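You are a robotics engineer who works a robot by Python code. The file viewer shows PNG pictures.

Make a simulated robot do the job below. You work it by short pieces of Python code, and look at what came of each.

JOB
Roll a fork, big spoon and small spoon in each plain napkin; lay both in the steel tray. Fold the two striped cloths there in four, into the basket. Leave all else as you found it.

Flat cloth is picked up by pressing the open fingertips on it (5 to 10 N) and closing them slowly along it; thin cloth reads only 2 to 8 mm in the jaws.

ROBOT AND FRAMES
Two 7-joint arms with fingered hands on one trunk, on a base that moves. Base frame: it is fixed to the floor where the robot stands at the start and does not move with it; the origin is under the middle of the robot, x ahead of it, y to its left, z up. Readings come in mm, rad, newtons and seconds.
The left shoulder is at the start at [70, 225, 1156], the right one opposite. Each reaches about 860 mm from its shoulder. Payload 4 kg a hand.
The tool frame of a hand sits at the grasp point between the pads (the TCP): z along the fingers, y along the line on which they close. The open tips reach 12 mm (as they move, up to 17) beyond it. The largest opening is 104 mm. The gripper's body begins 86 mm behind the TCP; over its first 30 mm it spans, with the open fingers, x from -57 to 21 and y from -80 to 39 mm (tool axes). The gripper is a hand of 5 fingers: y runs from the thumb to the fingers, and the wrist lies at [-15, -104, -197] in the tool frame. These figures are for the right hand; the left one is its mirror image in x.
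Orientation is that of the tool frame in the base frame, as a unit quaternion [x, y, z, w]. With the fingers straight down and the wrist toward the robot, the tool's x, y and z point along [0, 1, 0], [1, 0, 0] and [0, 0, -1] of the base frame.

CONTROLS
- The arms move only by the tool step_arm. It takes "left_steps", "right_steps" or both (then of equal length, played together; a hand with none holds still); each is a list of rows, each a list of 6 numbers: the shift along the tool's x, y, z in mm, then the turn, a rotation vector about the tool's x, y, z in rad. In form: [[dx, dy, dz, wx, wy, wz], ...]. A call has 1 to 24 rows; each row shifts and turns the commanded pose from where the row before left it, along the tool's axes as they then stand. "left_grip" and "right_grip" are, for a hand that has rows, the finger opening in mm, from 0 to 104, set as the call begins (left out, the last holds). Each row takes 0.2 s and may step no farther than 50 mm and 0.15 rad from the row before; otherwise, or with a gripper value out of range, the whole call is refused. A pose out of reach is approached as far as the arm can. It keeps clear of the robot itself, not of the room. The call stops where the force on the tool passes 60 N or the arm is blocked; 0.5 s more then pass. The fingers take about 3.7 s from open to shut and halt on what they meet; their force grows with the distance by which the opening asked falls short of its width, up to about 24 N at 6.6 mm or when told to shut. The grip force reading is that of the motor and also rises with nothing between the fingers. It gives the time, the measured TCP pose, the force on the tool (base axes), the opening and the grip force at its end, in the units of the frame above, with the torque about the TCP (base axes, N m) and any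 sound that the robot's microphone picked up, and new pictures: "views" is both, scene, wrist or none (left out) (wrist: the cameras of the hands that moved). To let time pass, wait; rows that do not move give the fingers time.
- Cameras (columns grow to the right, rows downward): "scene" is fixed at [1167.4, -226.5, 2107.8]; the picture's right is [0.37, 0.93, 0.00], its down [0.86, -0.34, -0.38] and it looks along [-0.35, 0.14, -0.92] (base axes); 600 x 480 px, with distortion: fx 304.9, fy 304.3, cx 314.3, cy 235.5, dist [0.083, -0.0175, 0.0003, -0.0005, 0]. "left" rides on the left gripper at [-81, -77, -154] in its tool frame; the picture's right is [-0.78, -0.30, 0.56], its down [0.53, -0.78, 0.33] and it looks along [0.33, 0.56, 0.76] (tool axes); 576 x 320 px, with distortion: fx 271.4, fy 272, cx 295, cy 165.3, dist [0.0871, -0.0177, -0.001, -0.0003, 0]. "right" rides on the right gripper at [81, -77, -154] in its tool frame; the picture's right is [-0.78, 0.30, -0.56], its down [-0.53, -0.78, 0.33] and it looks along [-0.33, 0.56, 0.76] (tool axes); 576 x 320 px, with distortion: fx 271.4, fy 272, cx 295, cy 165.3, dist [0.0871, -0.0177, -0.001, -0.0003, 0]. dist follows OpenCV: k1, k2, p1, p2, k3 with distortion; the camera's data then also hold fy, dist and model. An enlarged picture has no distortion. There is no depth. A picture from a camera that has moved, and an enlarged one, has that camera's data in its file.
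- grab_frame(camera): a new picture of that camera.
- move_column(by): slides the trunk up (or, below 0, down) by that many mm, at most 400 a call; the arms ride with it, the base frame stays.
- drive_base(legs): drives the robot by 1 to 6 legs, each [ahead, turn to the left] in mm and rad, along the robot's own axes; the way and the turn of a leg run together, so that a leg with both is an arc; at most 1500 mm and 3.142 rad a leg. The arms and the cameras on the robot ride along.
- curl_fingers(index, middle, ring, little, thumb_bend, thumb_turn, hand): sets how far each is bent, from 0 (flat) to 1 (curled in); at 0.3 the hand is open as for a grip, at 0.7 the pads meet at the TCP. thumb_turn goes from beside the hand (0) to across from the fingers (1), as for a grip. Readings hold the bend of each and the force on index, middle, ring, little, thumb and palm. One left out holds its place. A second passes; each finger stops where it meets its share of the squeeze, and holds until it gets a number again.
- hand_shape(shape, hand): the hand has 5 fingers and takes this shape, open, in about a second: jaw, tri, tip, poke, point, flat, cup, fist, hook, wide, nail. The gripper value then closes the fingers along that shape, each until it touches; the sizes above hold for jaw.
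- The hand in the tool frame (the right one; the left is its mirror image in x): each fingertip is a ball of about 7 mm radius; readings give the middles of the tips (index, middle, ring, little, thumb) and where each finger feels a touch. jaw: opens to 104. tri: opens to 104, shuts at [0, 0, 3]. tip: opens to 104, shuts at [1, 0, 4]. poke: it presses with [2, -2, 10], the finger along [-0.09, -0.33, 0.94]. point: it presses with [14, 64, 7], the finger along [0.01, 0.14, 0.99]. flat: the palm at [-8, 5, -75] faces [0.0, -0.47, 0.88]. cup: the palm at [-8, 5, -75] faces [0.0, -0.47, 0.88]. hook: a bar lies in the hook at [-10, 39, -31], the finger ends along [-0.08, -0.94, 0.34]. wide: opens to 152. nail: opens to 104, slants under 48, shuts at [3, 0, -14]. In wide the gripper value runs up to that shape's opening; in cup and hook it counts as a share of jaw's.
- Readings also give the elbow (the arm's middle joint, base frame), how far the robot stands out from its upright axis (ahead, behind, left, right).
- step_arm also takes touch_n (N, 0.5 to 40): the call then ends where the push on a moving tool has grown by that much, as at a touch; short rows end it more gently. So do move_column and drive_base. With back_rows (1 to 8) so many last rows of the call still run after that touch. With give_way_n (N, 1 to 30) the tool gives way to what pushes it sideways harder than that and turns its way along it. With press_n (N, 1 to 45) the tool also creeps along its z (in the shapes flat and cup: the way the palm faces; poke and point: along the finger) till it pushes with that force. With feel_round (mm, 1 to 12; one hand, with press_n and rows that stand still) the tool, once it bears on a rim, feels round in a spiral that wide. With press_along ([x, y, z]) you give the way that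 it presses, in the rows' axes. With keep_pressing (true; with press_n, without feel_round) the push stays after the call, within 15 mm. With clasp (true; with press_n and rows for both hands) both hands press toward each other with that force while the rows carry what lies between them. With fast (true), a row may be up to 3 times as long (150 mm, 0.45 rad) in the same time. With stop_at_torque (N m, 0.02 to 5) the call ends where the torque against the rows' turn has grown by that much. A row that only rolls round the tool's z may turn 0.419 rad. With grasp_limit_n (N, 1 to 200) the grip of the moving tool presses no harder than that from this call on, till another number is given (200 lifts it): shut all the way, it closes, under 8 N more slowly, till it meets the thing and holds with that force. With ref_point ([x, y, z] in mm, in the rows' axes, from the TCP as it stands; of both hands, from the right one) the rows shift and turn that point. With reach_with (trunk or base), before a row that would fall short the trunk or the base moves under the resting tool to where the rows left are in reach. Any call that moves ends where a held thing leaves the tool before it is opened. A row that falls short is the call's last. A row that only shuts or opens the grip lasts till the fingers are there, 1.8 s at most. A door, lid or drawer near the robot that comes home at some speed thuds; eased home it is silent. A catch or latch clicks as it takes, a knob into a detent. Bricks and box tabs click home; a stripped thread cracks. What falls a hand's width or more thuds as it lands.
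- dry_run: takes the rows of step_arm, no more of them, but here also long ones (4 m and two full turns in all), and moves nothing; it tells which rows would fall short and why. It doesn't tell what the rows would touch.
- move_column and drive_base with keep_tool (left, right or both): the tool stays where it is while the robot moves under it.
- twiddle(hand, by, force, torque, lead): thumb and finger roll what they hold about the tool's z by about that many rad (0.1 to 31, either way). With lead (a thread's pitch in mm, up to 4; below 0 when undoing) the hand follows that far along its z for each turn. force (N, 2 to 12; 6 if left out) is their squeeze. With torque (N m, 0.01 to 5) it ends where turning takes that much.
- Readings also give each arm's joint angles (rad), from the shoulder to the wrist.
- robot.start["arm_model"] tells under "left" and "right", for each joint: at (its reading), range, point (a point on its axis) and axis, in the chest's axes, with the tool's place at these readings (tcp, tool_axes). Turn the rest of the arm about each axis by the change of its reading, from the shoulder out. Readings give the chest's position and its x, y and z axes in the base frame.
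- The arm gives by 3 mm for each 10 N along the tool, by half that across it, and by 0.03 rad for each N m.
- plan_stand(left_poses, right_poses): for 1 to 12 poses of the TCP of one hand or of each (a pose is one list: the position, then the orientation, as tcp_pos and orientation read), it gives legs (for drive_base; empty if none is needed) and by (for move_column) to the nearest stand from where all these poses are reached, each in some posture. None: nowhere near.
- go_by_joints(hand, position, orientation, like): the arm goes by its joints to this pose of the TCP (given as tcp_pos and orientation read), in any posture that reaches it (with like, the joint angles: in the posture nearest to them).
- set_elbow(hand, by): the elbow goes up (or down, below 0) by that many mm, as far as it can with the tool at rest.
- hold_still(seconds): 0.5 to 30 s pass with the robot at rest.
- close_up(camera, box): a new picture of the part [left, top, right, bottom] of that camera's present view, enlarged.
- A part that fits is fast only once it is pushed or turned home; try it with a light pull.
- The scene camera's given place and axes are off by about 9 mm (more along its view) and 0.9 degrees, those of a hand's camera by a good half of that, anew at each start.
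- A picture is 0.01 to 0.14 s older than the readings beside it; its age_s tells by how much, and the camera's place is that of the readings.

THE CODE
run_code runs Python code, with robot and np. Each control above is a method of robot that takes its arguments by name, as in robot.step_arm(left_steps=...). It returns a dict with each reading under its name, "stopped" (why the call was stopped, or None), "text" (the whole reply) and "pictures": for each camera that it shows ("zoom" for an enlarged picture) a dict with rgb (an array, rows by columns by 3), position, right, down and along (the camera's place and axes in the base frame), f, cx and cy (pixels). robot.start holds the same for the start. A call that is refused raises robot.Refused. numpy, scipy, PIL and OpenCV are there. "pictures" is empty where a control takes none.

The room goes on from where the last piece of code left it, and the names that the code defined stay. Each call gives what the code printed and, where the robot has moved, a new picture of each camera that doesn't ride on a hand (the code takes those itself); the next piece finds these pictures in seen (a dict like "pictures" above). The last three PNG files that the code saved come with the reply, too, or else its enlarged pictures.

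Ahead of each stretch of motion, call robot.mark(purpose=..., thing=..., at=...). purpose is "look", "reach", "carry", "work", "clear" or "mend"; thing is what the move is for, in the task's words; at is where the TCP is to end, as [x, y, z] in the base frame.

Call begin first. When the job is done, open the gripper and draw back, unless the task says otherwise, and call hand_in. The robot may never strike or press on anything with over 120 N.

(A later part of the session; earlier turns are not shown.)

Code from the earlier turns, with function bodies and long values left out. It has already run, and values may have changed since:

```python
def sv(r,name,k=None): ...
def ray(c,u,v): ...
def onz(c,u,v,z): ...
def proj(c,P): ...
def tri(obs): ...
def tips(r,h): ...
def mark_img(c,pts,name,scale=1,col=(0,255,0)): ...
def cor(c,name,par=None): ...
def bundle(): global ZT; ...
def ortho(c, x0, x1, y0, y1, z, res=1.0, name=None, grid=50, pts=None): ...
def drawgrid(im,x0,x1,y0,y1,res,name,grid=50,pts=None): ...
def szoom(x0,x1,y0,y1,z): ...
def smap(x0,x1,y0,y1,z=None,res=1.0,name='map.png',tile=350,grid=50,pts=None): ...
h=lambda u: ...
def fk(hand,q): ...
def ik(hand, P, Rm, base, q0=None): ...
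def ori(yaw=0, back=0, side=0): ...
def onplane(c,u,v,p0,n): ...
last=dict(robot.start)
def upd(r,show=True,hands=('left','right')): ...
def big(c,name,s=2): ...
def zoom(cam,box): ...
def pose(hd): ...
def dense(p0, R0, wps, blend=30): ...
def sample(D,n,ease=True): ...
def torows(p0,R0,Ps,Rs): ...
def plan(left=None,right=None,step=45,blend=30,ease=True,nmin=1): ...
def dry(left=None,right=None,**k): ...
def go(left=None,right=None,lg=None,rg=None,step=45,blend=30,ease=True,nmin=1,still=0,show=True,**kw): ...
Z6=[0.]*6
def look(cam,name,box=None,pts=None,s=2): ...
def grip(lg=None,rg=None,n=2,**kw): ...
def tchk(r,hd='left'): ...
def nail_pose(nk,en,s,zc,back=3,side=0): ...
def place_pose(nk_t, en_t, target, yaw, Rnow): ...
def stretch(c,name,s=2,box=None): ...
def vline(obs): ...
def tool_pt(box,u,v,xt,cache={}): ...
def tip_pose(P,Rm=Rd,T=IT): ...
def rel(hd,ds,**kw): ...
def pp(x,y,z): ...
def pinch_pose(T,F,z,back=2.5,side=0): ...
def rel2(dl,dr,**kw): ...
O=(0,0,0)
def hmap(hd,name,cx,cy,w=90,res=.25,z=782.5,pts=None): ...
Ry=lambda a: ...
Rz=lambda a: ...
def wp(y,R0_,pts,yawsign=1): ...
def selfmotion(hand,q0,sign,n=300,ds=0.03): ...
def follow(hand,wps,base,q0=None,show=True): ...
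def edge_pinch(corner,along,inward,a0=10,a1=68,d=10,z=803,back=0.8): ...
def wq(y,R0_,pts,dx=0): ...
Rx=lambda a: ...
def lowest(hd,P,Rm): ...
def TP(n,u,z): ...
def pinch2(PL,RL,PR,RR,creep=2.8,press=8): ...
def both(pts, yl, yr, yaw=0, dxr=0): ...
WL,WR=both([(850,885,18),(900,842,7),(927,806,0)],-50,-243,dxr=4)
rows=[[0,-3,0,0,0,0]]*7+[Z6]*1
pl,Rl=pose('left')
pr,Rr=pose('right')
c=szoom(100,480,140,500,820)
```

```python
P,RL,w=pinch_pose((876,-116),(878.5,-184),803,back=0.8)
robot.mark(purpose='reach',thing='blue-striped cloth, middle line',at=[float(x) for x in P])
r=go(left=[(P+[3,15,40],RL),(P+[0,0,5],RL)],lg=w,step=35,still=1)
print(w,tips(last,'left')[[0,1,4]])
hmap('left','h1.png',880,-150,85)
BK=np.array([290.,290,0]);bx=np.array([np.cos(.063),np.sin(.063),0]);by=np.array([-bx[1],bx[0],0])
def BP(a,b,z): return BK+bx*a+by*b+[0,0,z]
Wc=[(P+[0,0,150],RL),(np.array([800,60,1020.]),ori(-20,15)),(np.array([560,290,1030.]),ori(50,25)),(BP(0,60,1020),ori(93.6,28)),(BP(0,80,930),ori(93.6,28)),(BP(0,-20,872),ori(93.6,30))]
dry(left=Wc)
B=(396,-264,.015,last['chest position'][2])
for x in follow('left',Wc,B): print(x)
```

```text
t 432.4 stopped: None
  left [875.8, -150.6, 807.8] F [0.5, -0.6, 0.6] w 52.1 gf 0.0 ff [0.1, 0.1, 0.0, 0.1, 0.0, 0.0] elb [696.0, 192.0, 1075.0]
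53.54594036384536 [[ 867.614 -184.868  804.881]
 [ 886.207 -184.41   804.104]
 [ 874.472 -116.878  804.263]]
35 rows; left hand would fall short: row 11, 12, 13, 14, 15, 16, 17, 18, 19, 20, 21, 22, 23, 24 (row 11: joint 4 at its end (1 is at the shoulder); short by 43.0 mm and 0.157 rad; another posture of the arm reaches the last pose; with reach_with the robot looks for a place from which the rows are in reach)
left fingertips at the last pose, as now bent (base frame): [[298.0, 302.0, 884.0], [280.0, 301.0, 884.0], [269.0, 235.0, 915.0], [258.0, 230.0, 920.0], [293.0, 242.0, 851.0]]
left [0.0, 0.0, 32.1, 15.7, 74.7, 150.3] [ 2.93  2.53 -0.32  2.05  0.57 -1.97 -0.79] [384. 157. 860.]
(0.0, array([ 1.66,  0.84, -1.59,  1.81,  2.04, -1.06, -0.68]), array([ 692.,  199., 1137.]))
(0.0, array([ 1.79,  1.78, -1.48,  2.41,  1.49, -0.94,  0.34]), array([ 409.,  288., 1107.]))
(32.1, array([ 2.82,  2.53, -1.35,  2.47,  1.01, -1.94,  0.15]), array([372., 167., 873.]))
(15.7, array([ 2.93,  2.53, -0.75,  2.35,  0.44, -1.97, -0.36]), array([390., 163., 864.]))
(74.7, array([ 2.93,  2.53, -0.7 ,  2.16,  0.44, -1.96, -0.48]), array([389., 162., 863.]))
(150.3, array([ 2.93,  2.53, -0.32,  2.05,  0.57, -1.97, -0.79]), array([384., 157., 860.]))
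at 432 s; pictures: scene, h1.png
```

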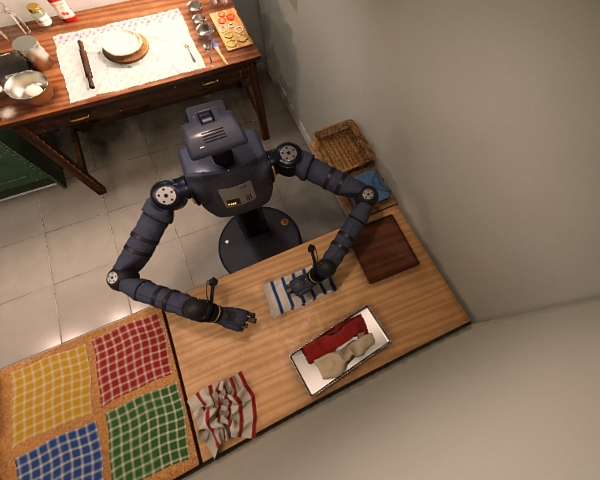

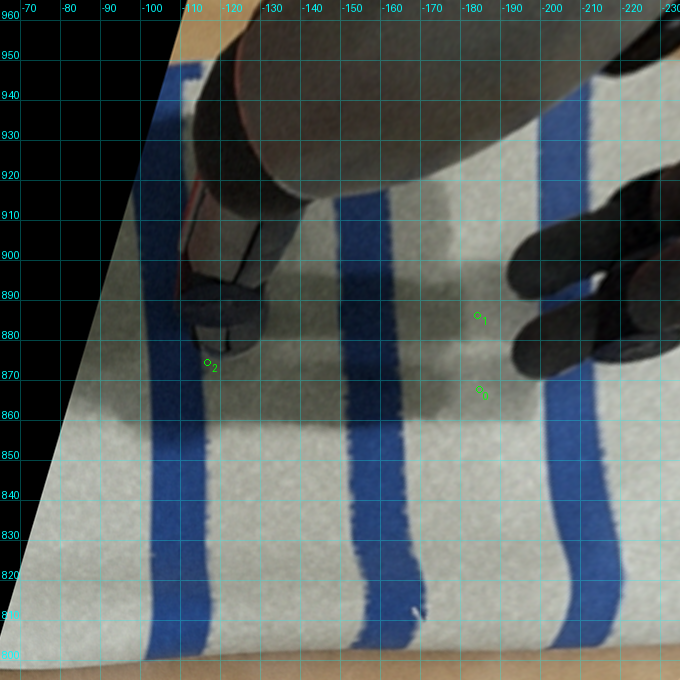

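```python
robot.mark(purpose='work',thing='blue-striped cloth, fold in four',at=[877,-150,793])
r=go(left=[(P+[0,0,-3],RL)],nmin=2,show=False)
r=rel('left',[(0,0,-3.5),O,O,O,O],press_n=9)
r=upd(robot.step_arm(left_steps=[Z6]*11,left_grip=0,press_n=9,grasp_limit_n=12),True,('left',))
print(last['left_fingertips'])
look('left','l0.png')
r=rel('left',[(0,0,6),(0,0,10),(0,0,14),(0,0,15)])
print(last['left_fingertips'])
look('left','l1.png');smap(740,1040,-350,50,785,0.4,'m1.png')
```

```text
t 434.8 stopped: None
  left [878.2, -150.9, 793.4] F [-2.1, 0.9, 9.6] w 54.1 gf 0.1 ff [0.1, 0.0, 0.0, 0.1, 0.0, 0.0] elb [699.0, 188.0, 1068.0]
t 439.5 stopped: None
  left [878.4, -150.7, 793.3] F [-1.2, 0.0, 10.0] w 0.0 gf 11.6 ff [0.0, 0.0, 0.0, 0.1, 0.1, 0.0] elb [698.0, 189.0, 1066.0]
[[-6.8, -0.9, 2.6], [8.5, -0.9, 3.9], [24.8, -5.6, -66.1], [37.0, -5.7, -70.9], [1.1, -15.3, 2.9]]
t 440.7 stopped: None
  left [877.9, -149.8, 833.8] F [-0.4, -2.0, -0.2] w 0.0 gf 12.0 ff [0.0, 0.1, 0.0, 0.1, 0.0, 0.0] elb [695.0, 195.0, 1082.0]
[[-6.8, -0.9, 2.6], [7.2, -0.9, 3.7], [24.8, -5.6, -66.1], [37.0, -5.7, -70.9], [1.1, -15.3, 2.9]]
at 441 s; pictures: scene, l0.png, l1.png, m1.png
```

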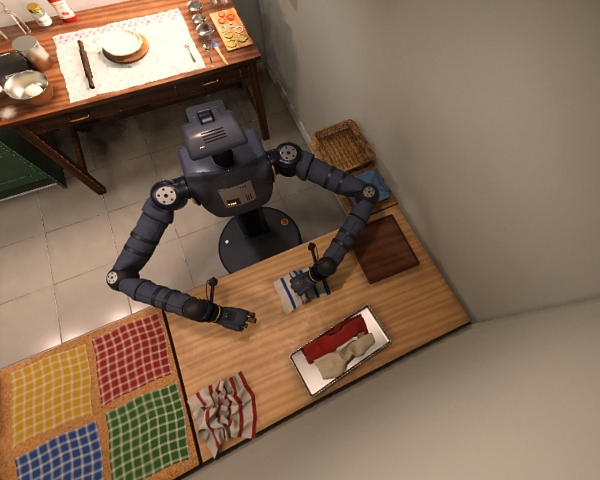

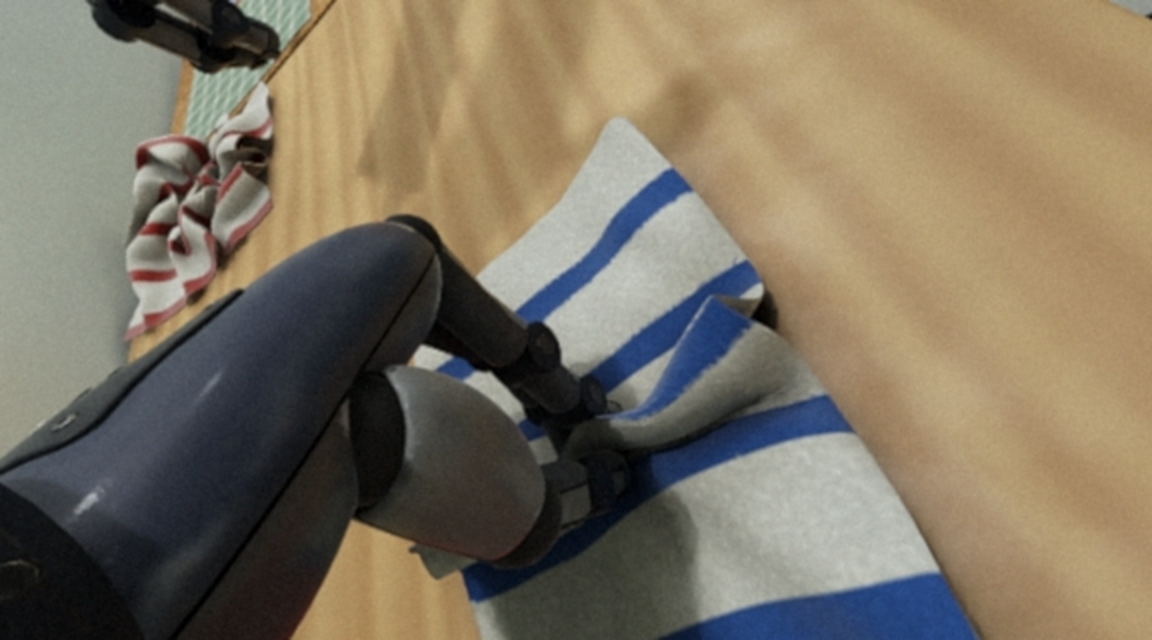

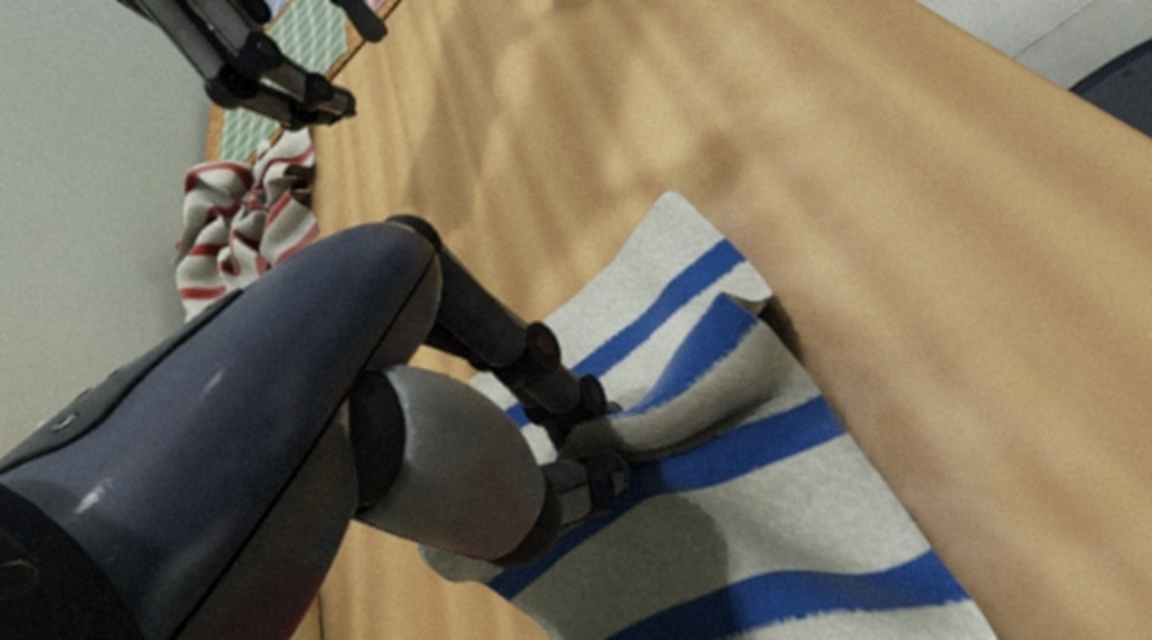

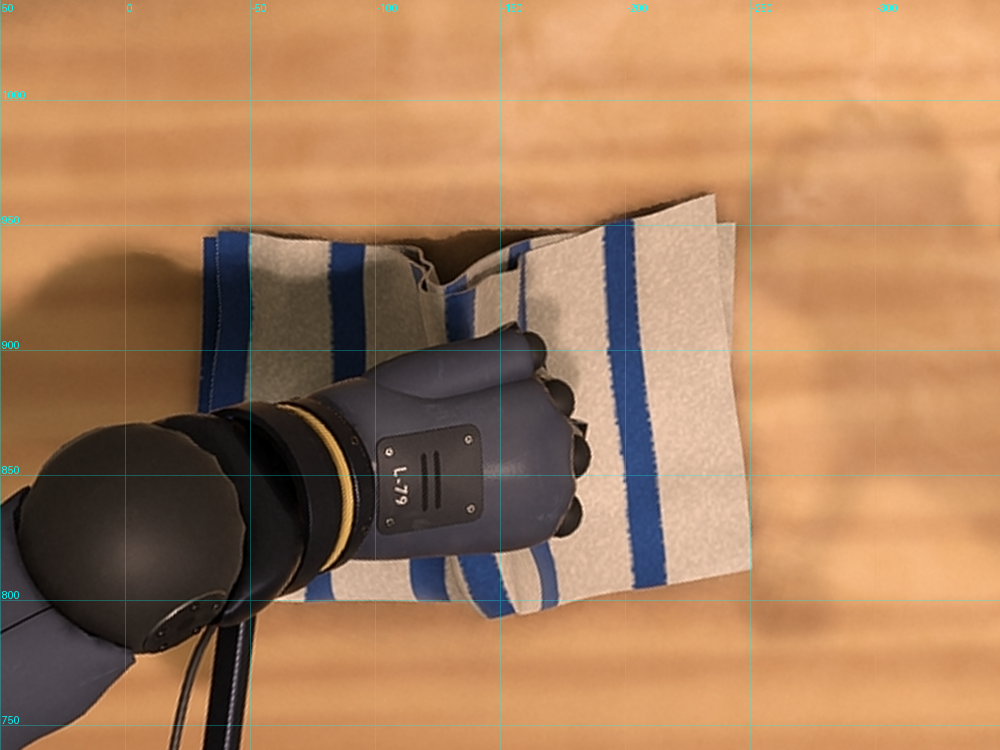

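```python
robot.mark(purpose='carry',thing='blue-striped cloth to the basket',at=[float(x) for x in BP(-10,0,870)])
pl,Rl=pose('left');pr,Rr=pose('right')
WL=[(pl+[0,0,110],Rl),(np.array([915,-200,1020.]),ori(-88,2))]
WR=[(np.array([880,-480,990.]),ori(45,15))]
dry(left=WL,right=WR)
r=go(left=WL,right=WR,step=22,still=2)
print(last['left_fingertips'])
look('left','l1.png');look('right','r1.png');c=szoom(780,1050,-330,-70,950);big(c,'s.png',2)
```

```text
7 rows; every row is in reach
left fingertips at the last pose, as now bent (base frame): [[907.0, -199.0, 1017.0], [921.0, -199.0, 1016.0], [939.0, -192.0, 1086.0], [951.0, -191.0, 1090.0], [914.0, -184.0, 1017.0]]
right fingertips at the last pose, as now bent (base frame): [[893.0, -454.0, 994.0], [906.0, -466.0, 993.0], [883.0, -512.0, 1041.0], [888.0, -522.0, 1047.0], [860.0, -500.0, 979.0]]
t 443.6 stopped: None
  left [914.8, -200.3, 1020.1] F [-1.4, -0.4, -0.4] w 0.0 gf 12.3 ff [0.0, 0.0, 0.0, 0.0, 0.0, 0.1] elb [731.0, 148.0, 1164.0]
  right [880.1, -479.7, 989.3] F [-0.5, 1.0, -0.8] w 42.7 gf 0.0 ff [0.0, 0.0, 0.0, 0.1, 0.0, 0.1] elb [563.0, -802.0, 1075.0]
[[-6.8, -0.9, 2.6], [7.2, -0.9, 3.7], [24.8, -5.6, -66.1], [37.0, -5.7, -70.9], [1.1, -15.3, 2.9]]
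at 445 s; pictures: scene, l1.png, r1.png, s.png
```

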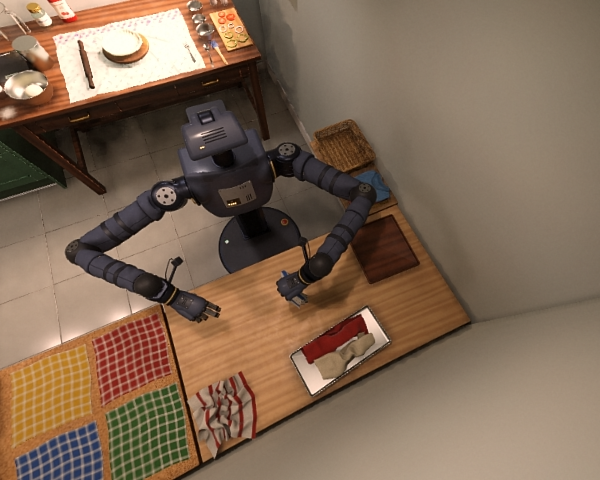

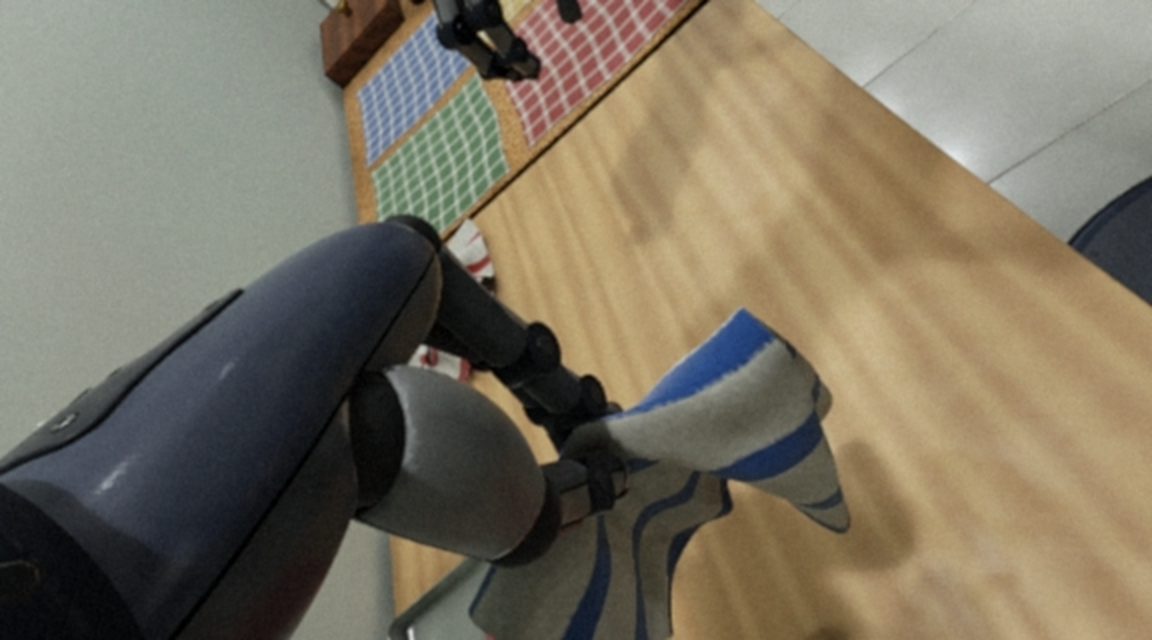

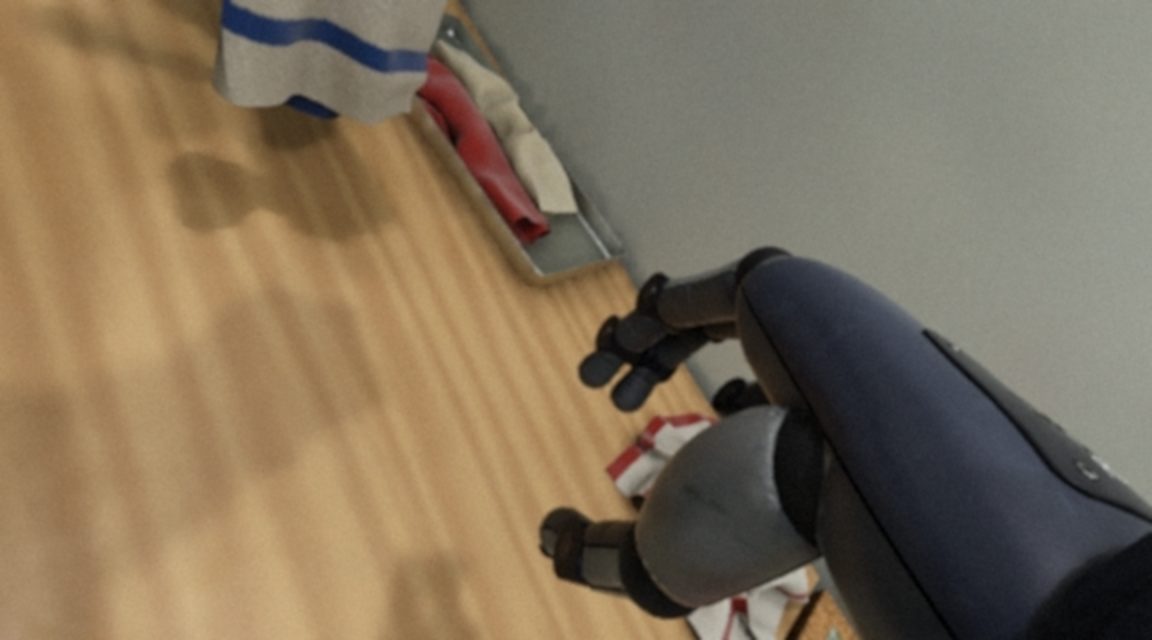

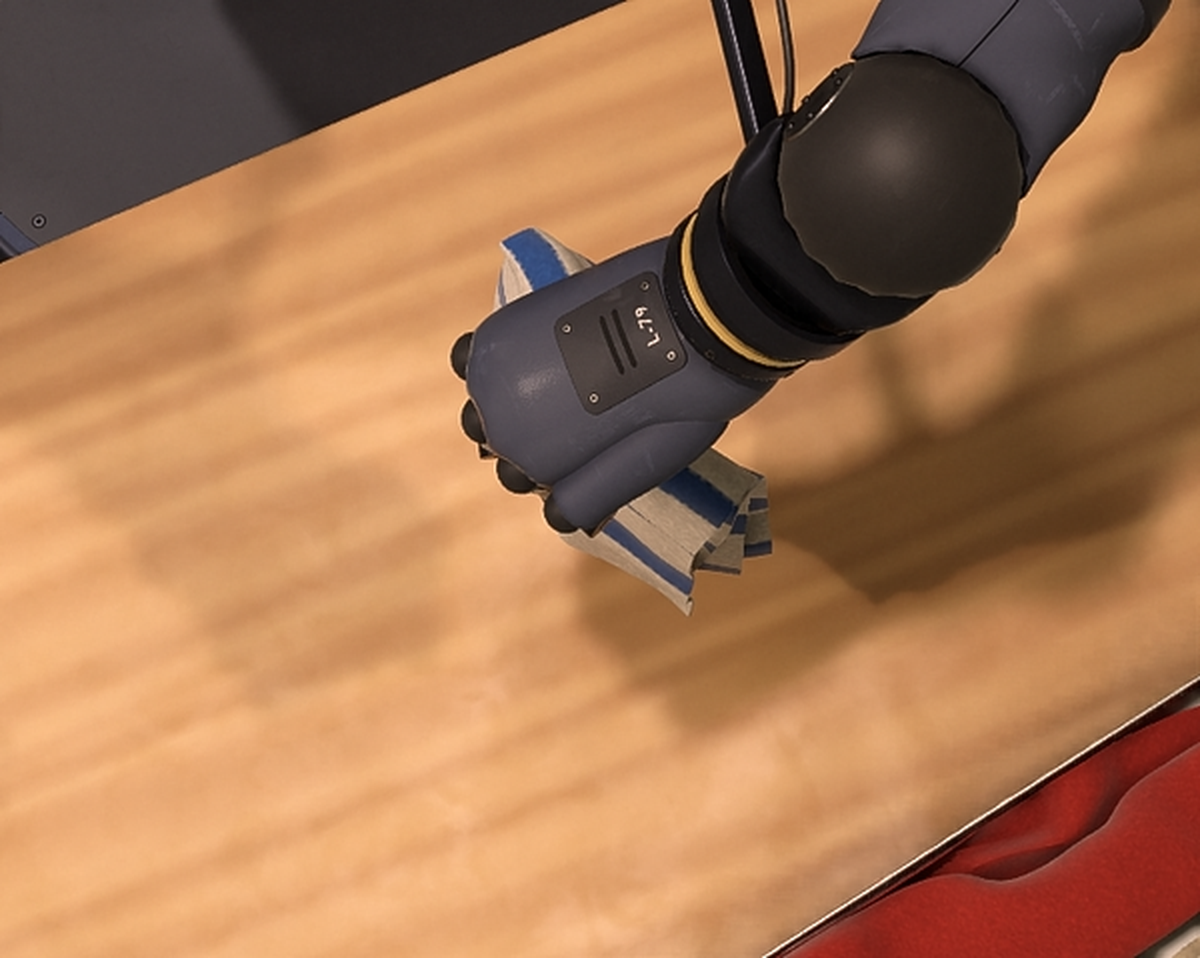

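```python
c=cor(robot.grab_frame(camera='scene')['pictures']['scene'],'scene')
print('table leg foot',onz(c,268,137,0),'table corner',onz(c,257,57,780),onz(c,150,85,780))
r=upd(robot.drive_base(legs=[[0,float(np.radians(72))]]),True,('left','right'))
print(last['robot x, y, heading'],last['chest position'],last['left_fingertips'])
look('left','l1.png');look('right','r1.png')
```

```text
table leg foot [-607.584   76.855    0.   ] table corner [-522.696   84.294  780.   ] [-493.518 -536.444  780.   ]
t 448.8 stopped: None
  left [502.6, 247.8, 1020.0] F [0.3, -0.2, -0.4] w 0.0 gf 12.2 ff [0.0, 0.1, 0.0, 0.1, 0.0, 0.0] elb [113.0, 187.0, 1164.0]
  right [755.7, 125.5, 989.4] F [0.8, 0.2, -2.9] w 42.7 gf 0.1 ff [0.0, 0.1, 0.1, 0.0, 0.0, 0.1] elb [959.0, -279.0, 1075.0]
[396.2, -268.6, 1.262] [395.6, -263.7, 1115.5] [[-6.9, -2.3, 3.2], [7.2, -0.9, 3.7], [24.8, -5.6, -66.1], [37.0, -5.7, -70.9], [1.1, -15.3, 2.9]]
at 450 s; pictures: scene, l1.png, r1.png
```

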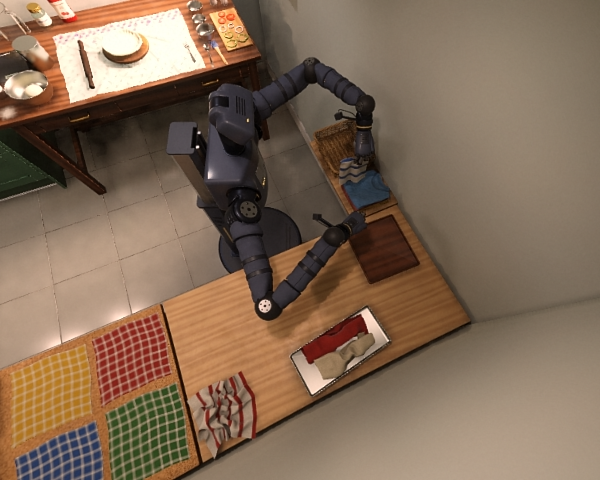

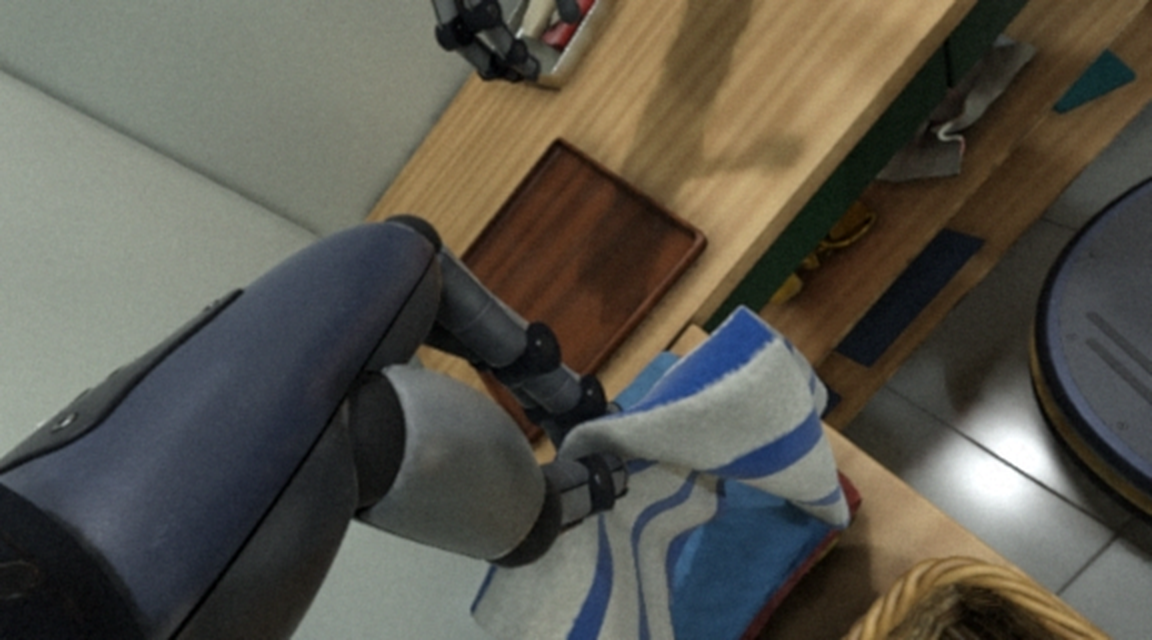

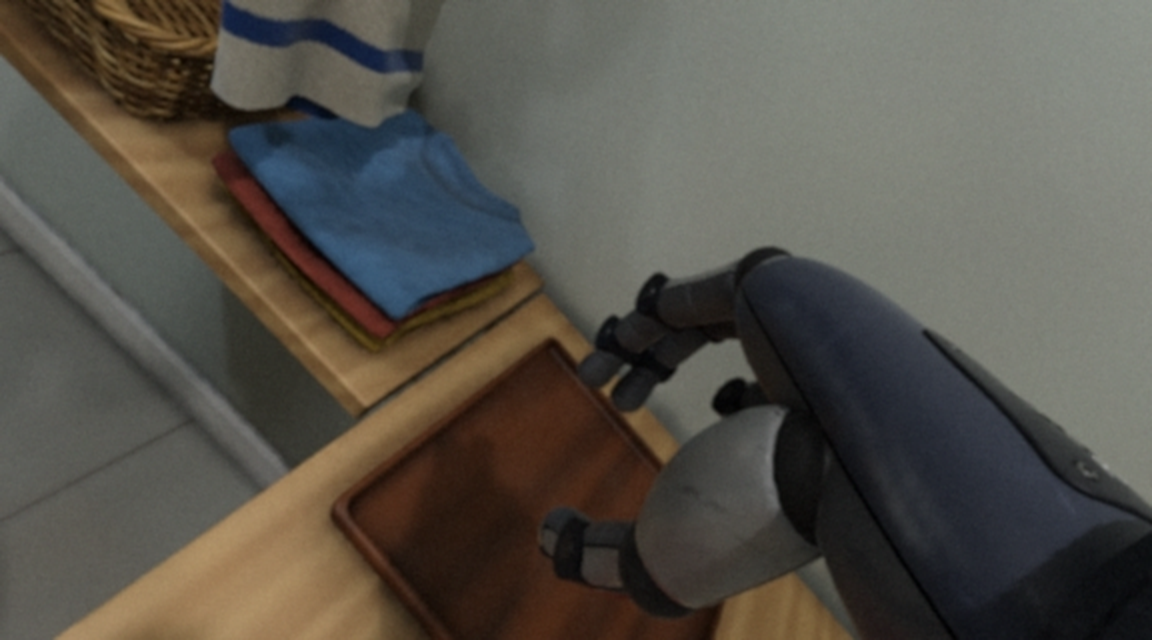

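```python
cs=szoom(120,620,130,480,860);big(cs,'s.png',2);cs=cor(cs,'scene')
cl=cor(look('left','l1.png',[300,130,576,320]),'left');cr=cor(look('right','r1.png',[0,0,260,110]),'right')
```

```text
at 451 s; pictures: s.png, l1.png, r1.png
```

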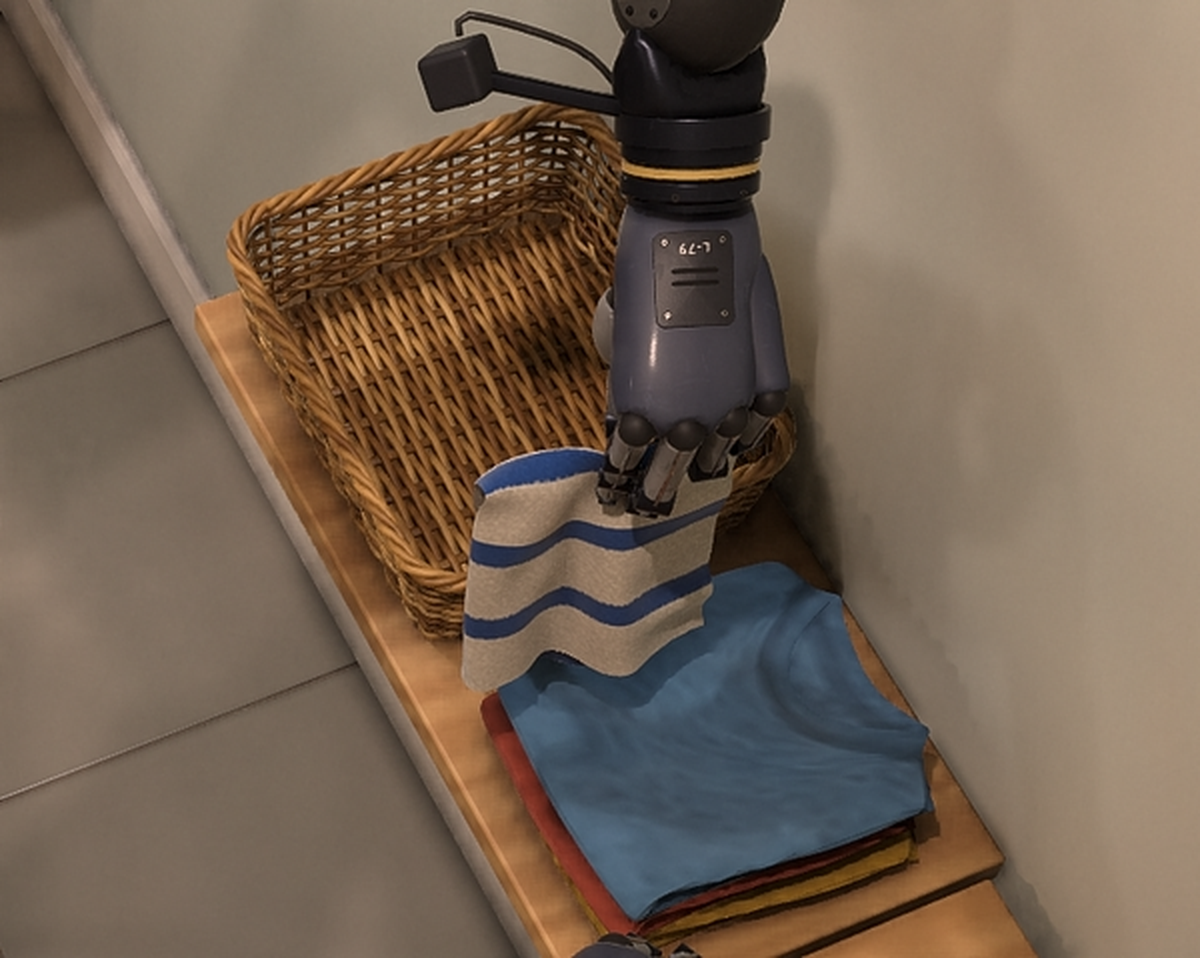

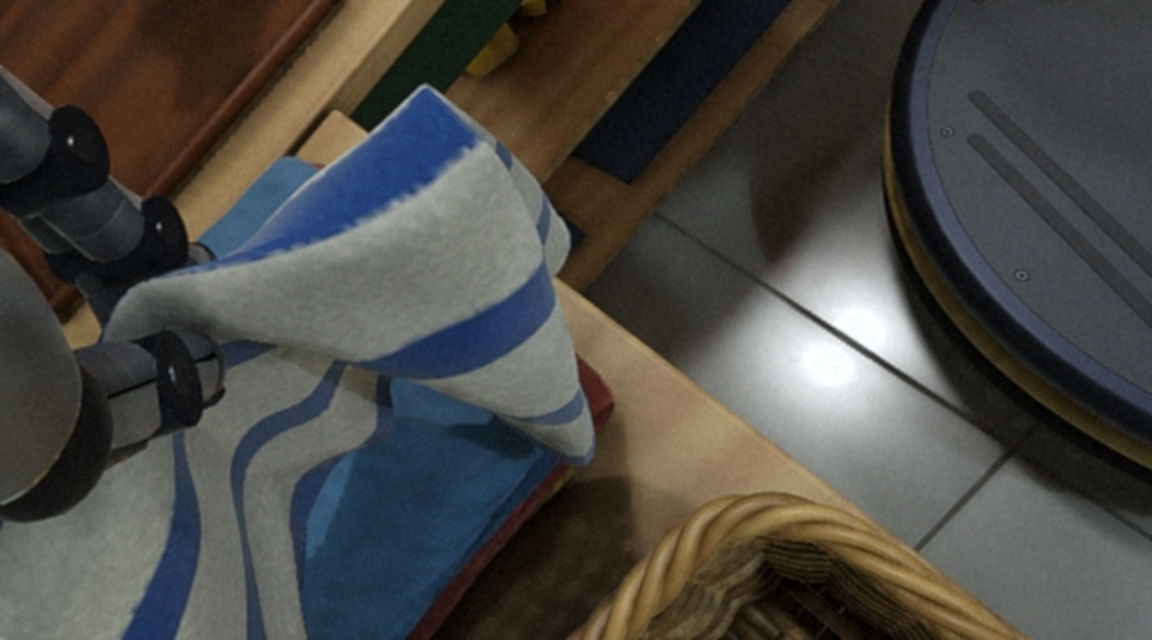

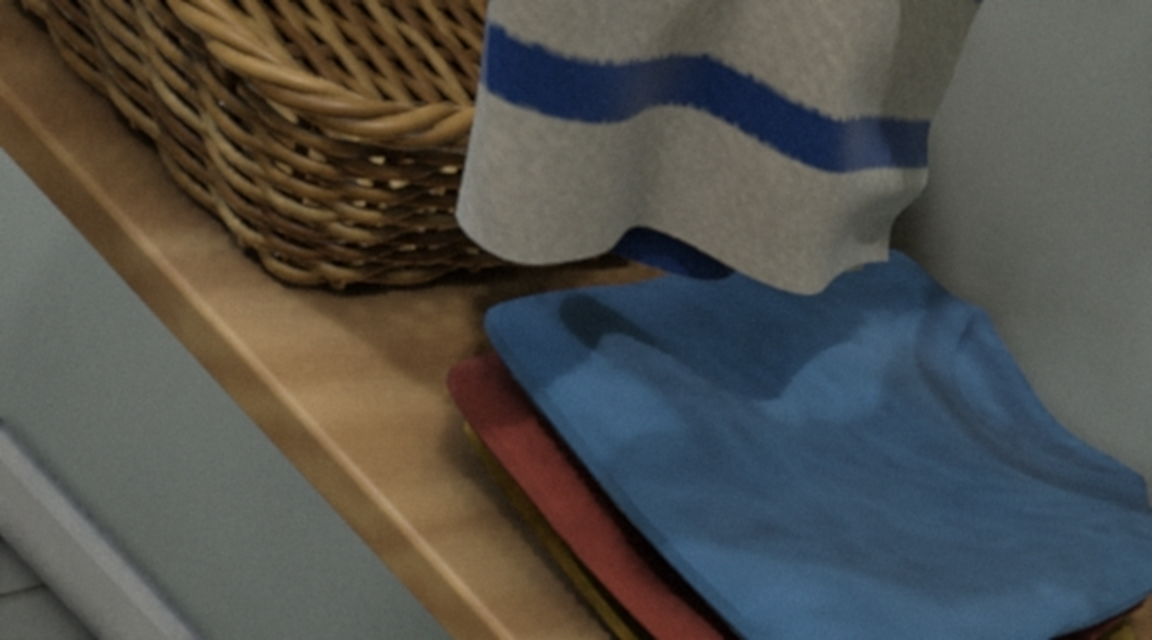

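```python
print('rim corner',tri([(cs,h(420),h(578)),(cl,h(752),h(510)),(cr,h(345),h(108))]))
print('fold end',tri([(cs,h(477),h(487)),(cl,h(424),h(86))]))
print('bottom near',tri([(cs,h(463),h(678)),(cr,h(457),h(215))]))
print('bottom far',tri([(cs,h(702),h(627)),(cr,h(889),h(260))]))
print('shirt corner',tri([(cs,h(483),h(703)),(cl,h(612),h(408)),(cr,h(452),h(373))]))
print('rim far corner',onz(cs,h(238),h(235),864),onz(cs,h(783),h(440),864),onz(cs,h(565),h(115),864))
print(pose('left')[0])
```

```text
rim corner (array([421.505, 199.017, 856.764]), [8.17767434761118, 4.352436910033512, 3.954221471817454])
fold end (array([ 483.388,  180.942, 1028.001]), [2.106543699314731, 2.1065436993146482])
bottom near (array([501.036, 176.7  , 894.804]), [1.3692826123287138, 1.3692826123287403])
bottom far (array([509.751, 307.852, 883.321]), [0.03620554898446929, 0.036205548984558744])
shirt corner (array([473.477, 210.326, 809.392]), [0.633819600539988, 1.1127672279873104, 0.5473801066467736])
rim far corner [180.199 179.372 864.   ] [406.998 405.547 864.   ] [163.359 383.037 864.   ]
[ 502.6  247.8 1020. ]
at 451 s; pictures: none, as the robot has not moved
```

```python
BK=np.array([293.,292,0])
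Wb=[(BP(185,2,985),ori(-4,2)),(BP(160,4,966),ori(-2,4)),(BP(105,4,950),ori(-1,10)),(BP(58,4,922),ori(0,16)),(BP(22,4,892),ori(1,22)),(BP(-2,4,874),ori(2,27))]
dry(left=Wb+[(BP(-25,4,864),ori(2,30))])
r=go(left=Wb[:4],step=18,blend=15)
look('left','l1.png');c=szoom(120,520,130,480,860);big(c,'s.png',2)
```

```text
10 rows; every row is in reach
left fingertips at the last pose, as now bent (base frame): [[268.0, 288.0, 861.0], [269.0, 302.0, 860.0], [230.0, 318.0, 919.0], [227.0, 330.0, 922.0], [256.0, 294.0, 854.0]]
t 454.7 stopped: None
  left [350.9, 299.7, 922.0] F [1.3, -1.3, -0.1] w 0.0 gf 12.3 ff [0.0, 0.0, 0.0, 0.0, 0.0, 0.0] elb [-31.0, 104.0, 1096.0]
at 456 s; pictures: scene, l1.png, s.png
```

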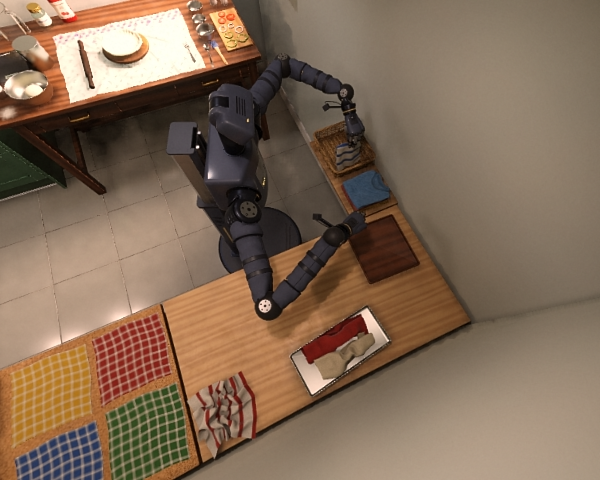

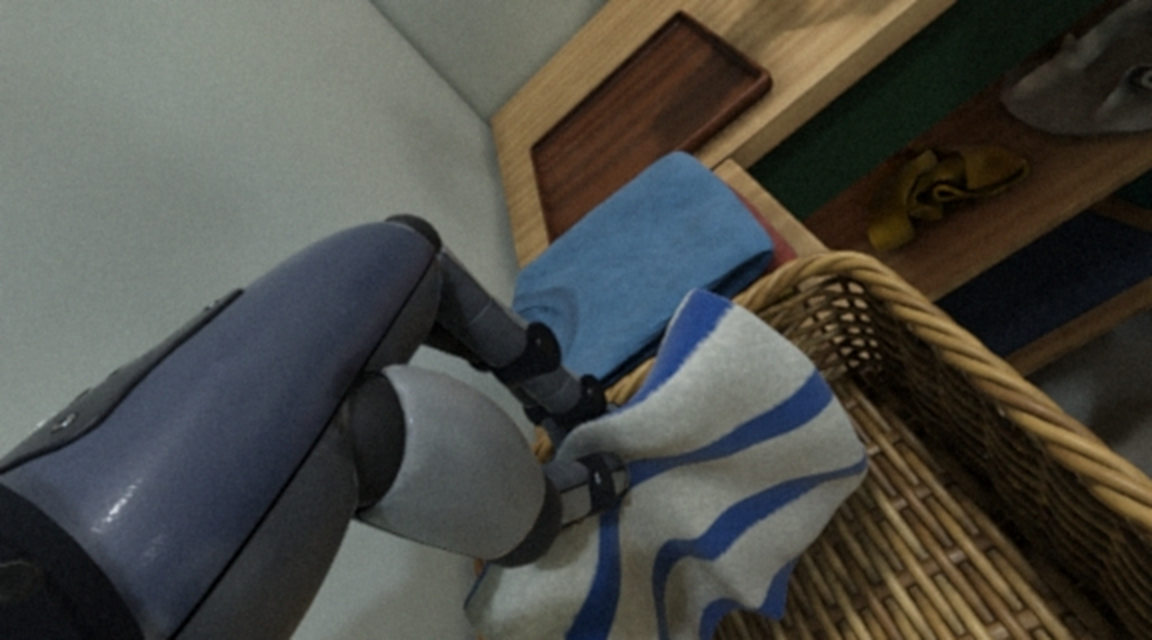

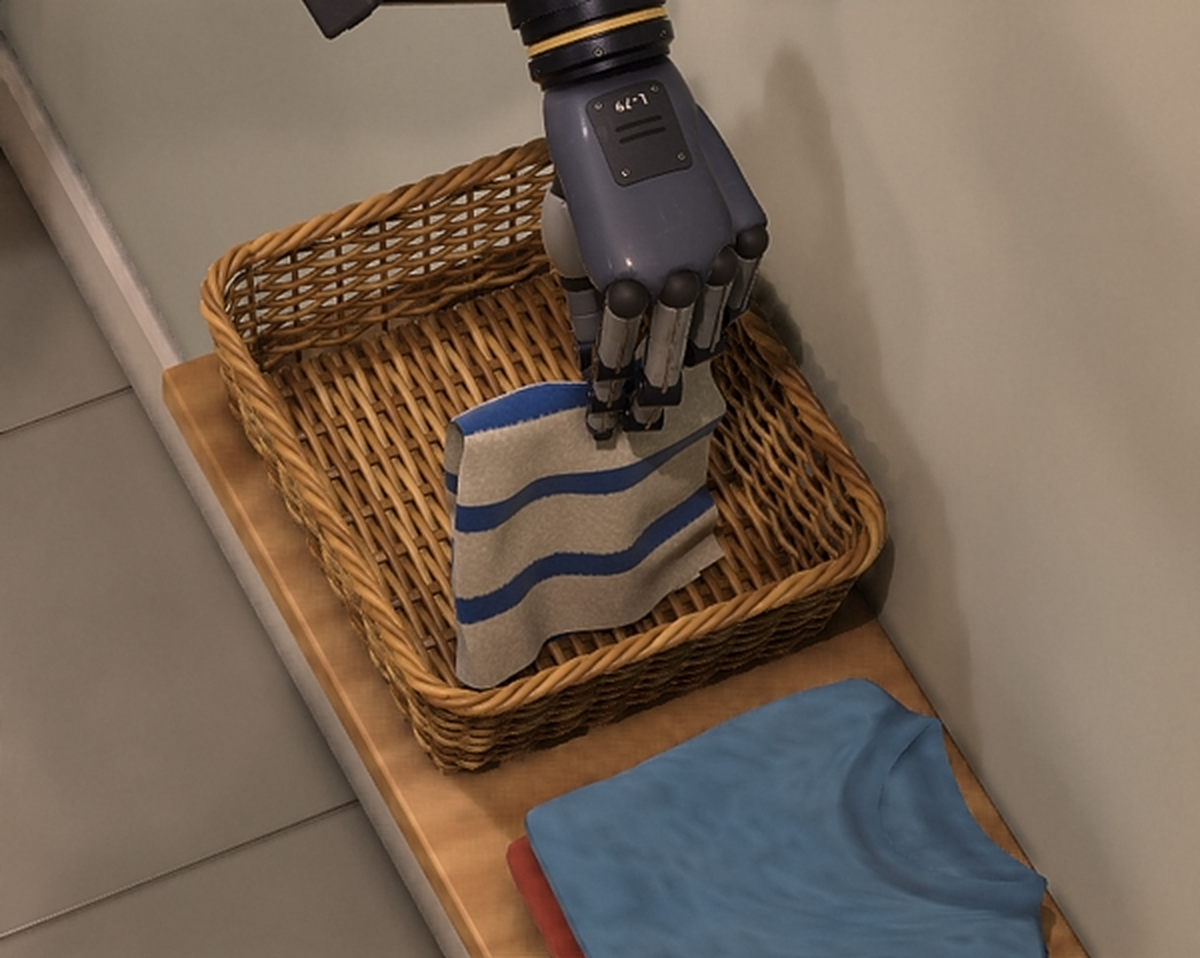

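```python
Wb=[(BP(28,4,914),ori(1,22)),(BP(0,4,896),ori(2,27))]
r=go(left=Wb,step=14,blend=12)
look('left','l0.png')
r=go(left=[(BP(-32,4,866),ori(2,30))],step=14)
look('left','l1.png');c=szoom(120,520,130,480,860);big(c,'s.png',2)
```

```text
t 457.6 stopped: None
  left [292.8, 296.0, 896.6] F [0.3, -1.4, -1.3] w 0.0 gf 12.0 ff [0.0, 0.1, 0.1, 0.0, 0.0, 0.0] elb [-69.0, 57.0, 1081.0]
t 458.9 stopped: None
  left [261.1, 294.3, 865.2] F [1.5, -2.0, -0.9] w 0.0 gf 11.3 ff [0.0, 0.0, 0.1, 0.0, 0.1, 0.0] elb [-76.0, 45.0, 1075.0]
at 459 s; pictures: scene, l0.png, l1.png, s.png
```

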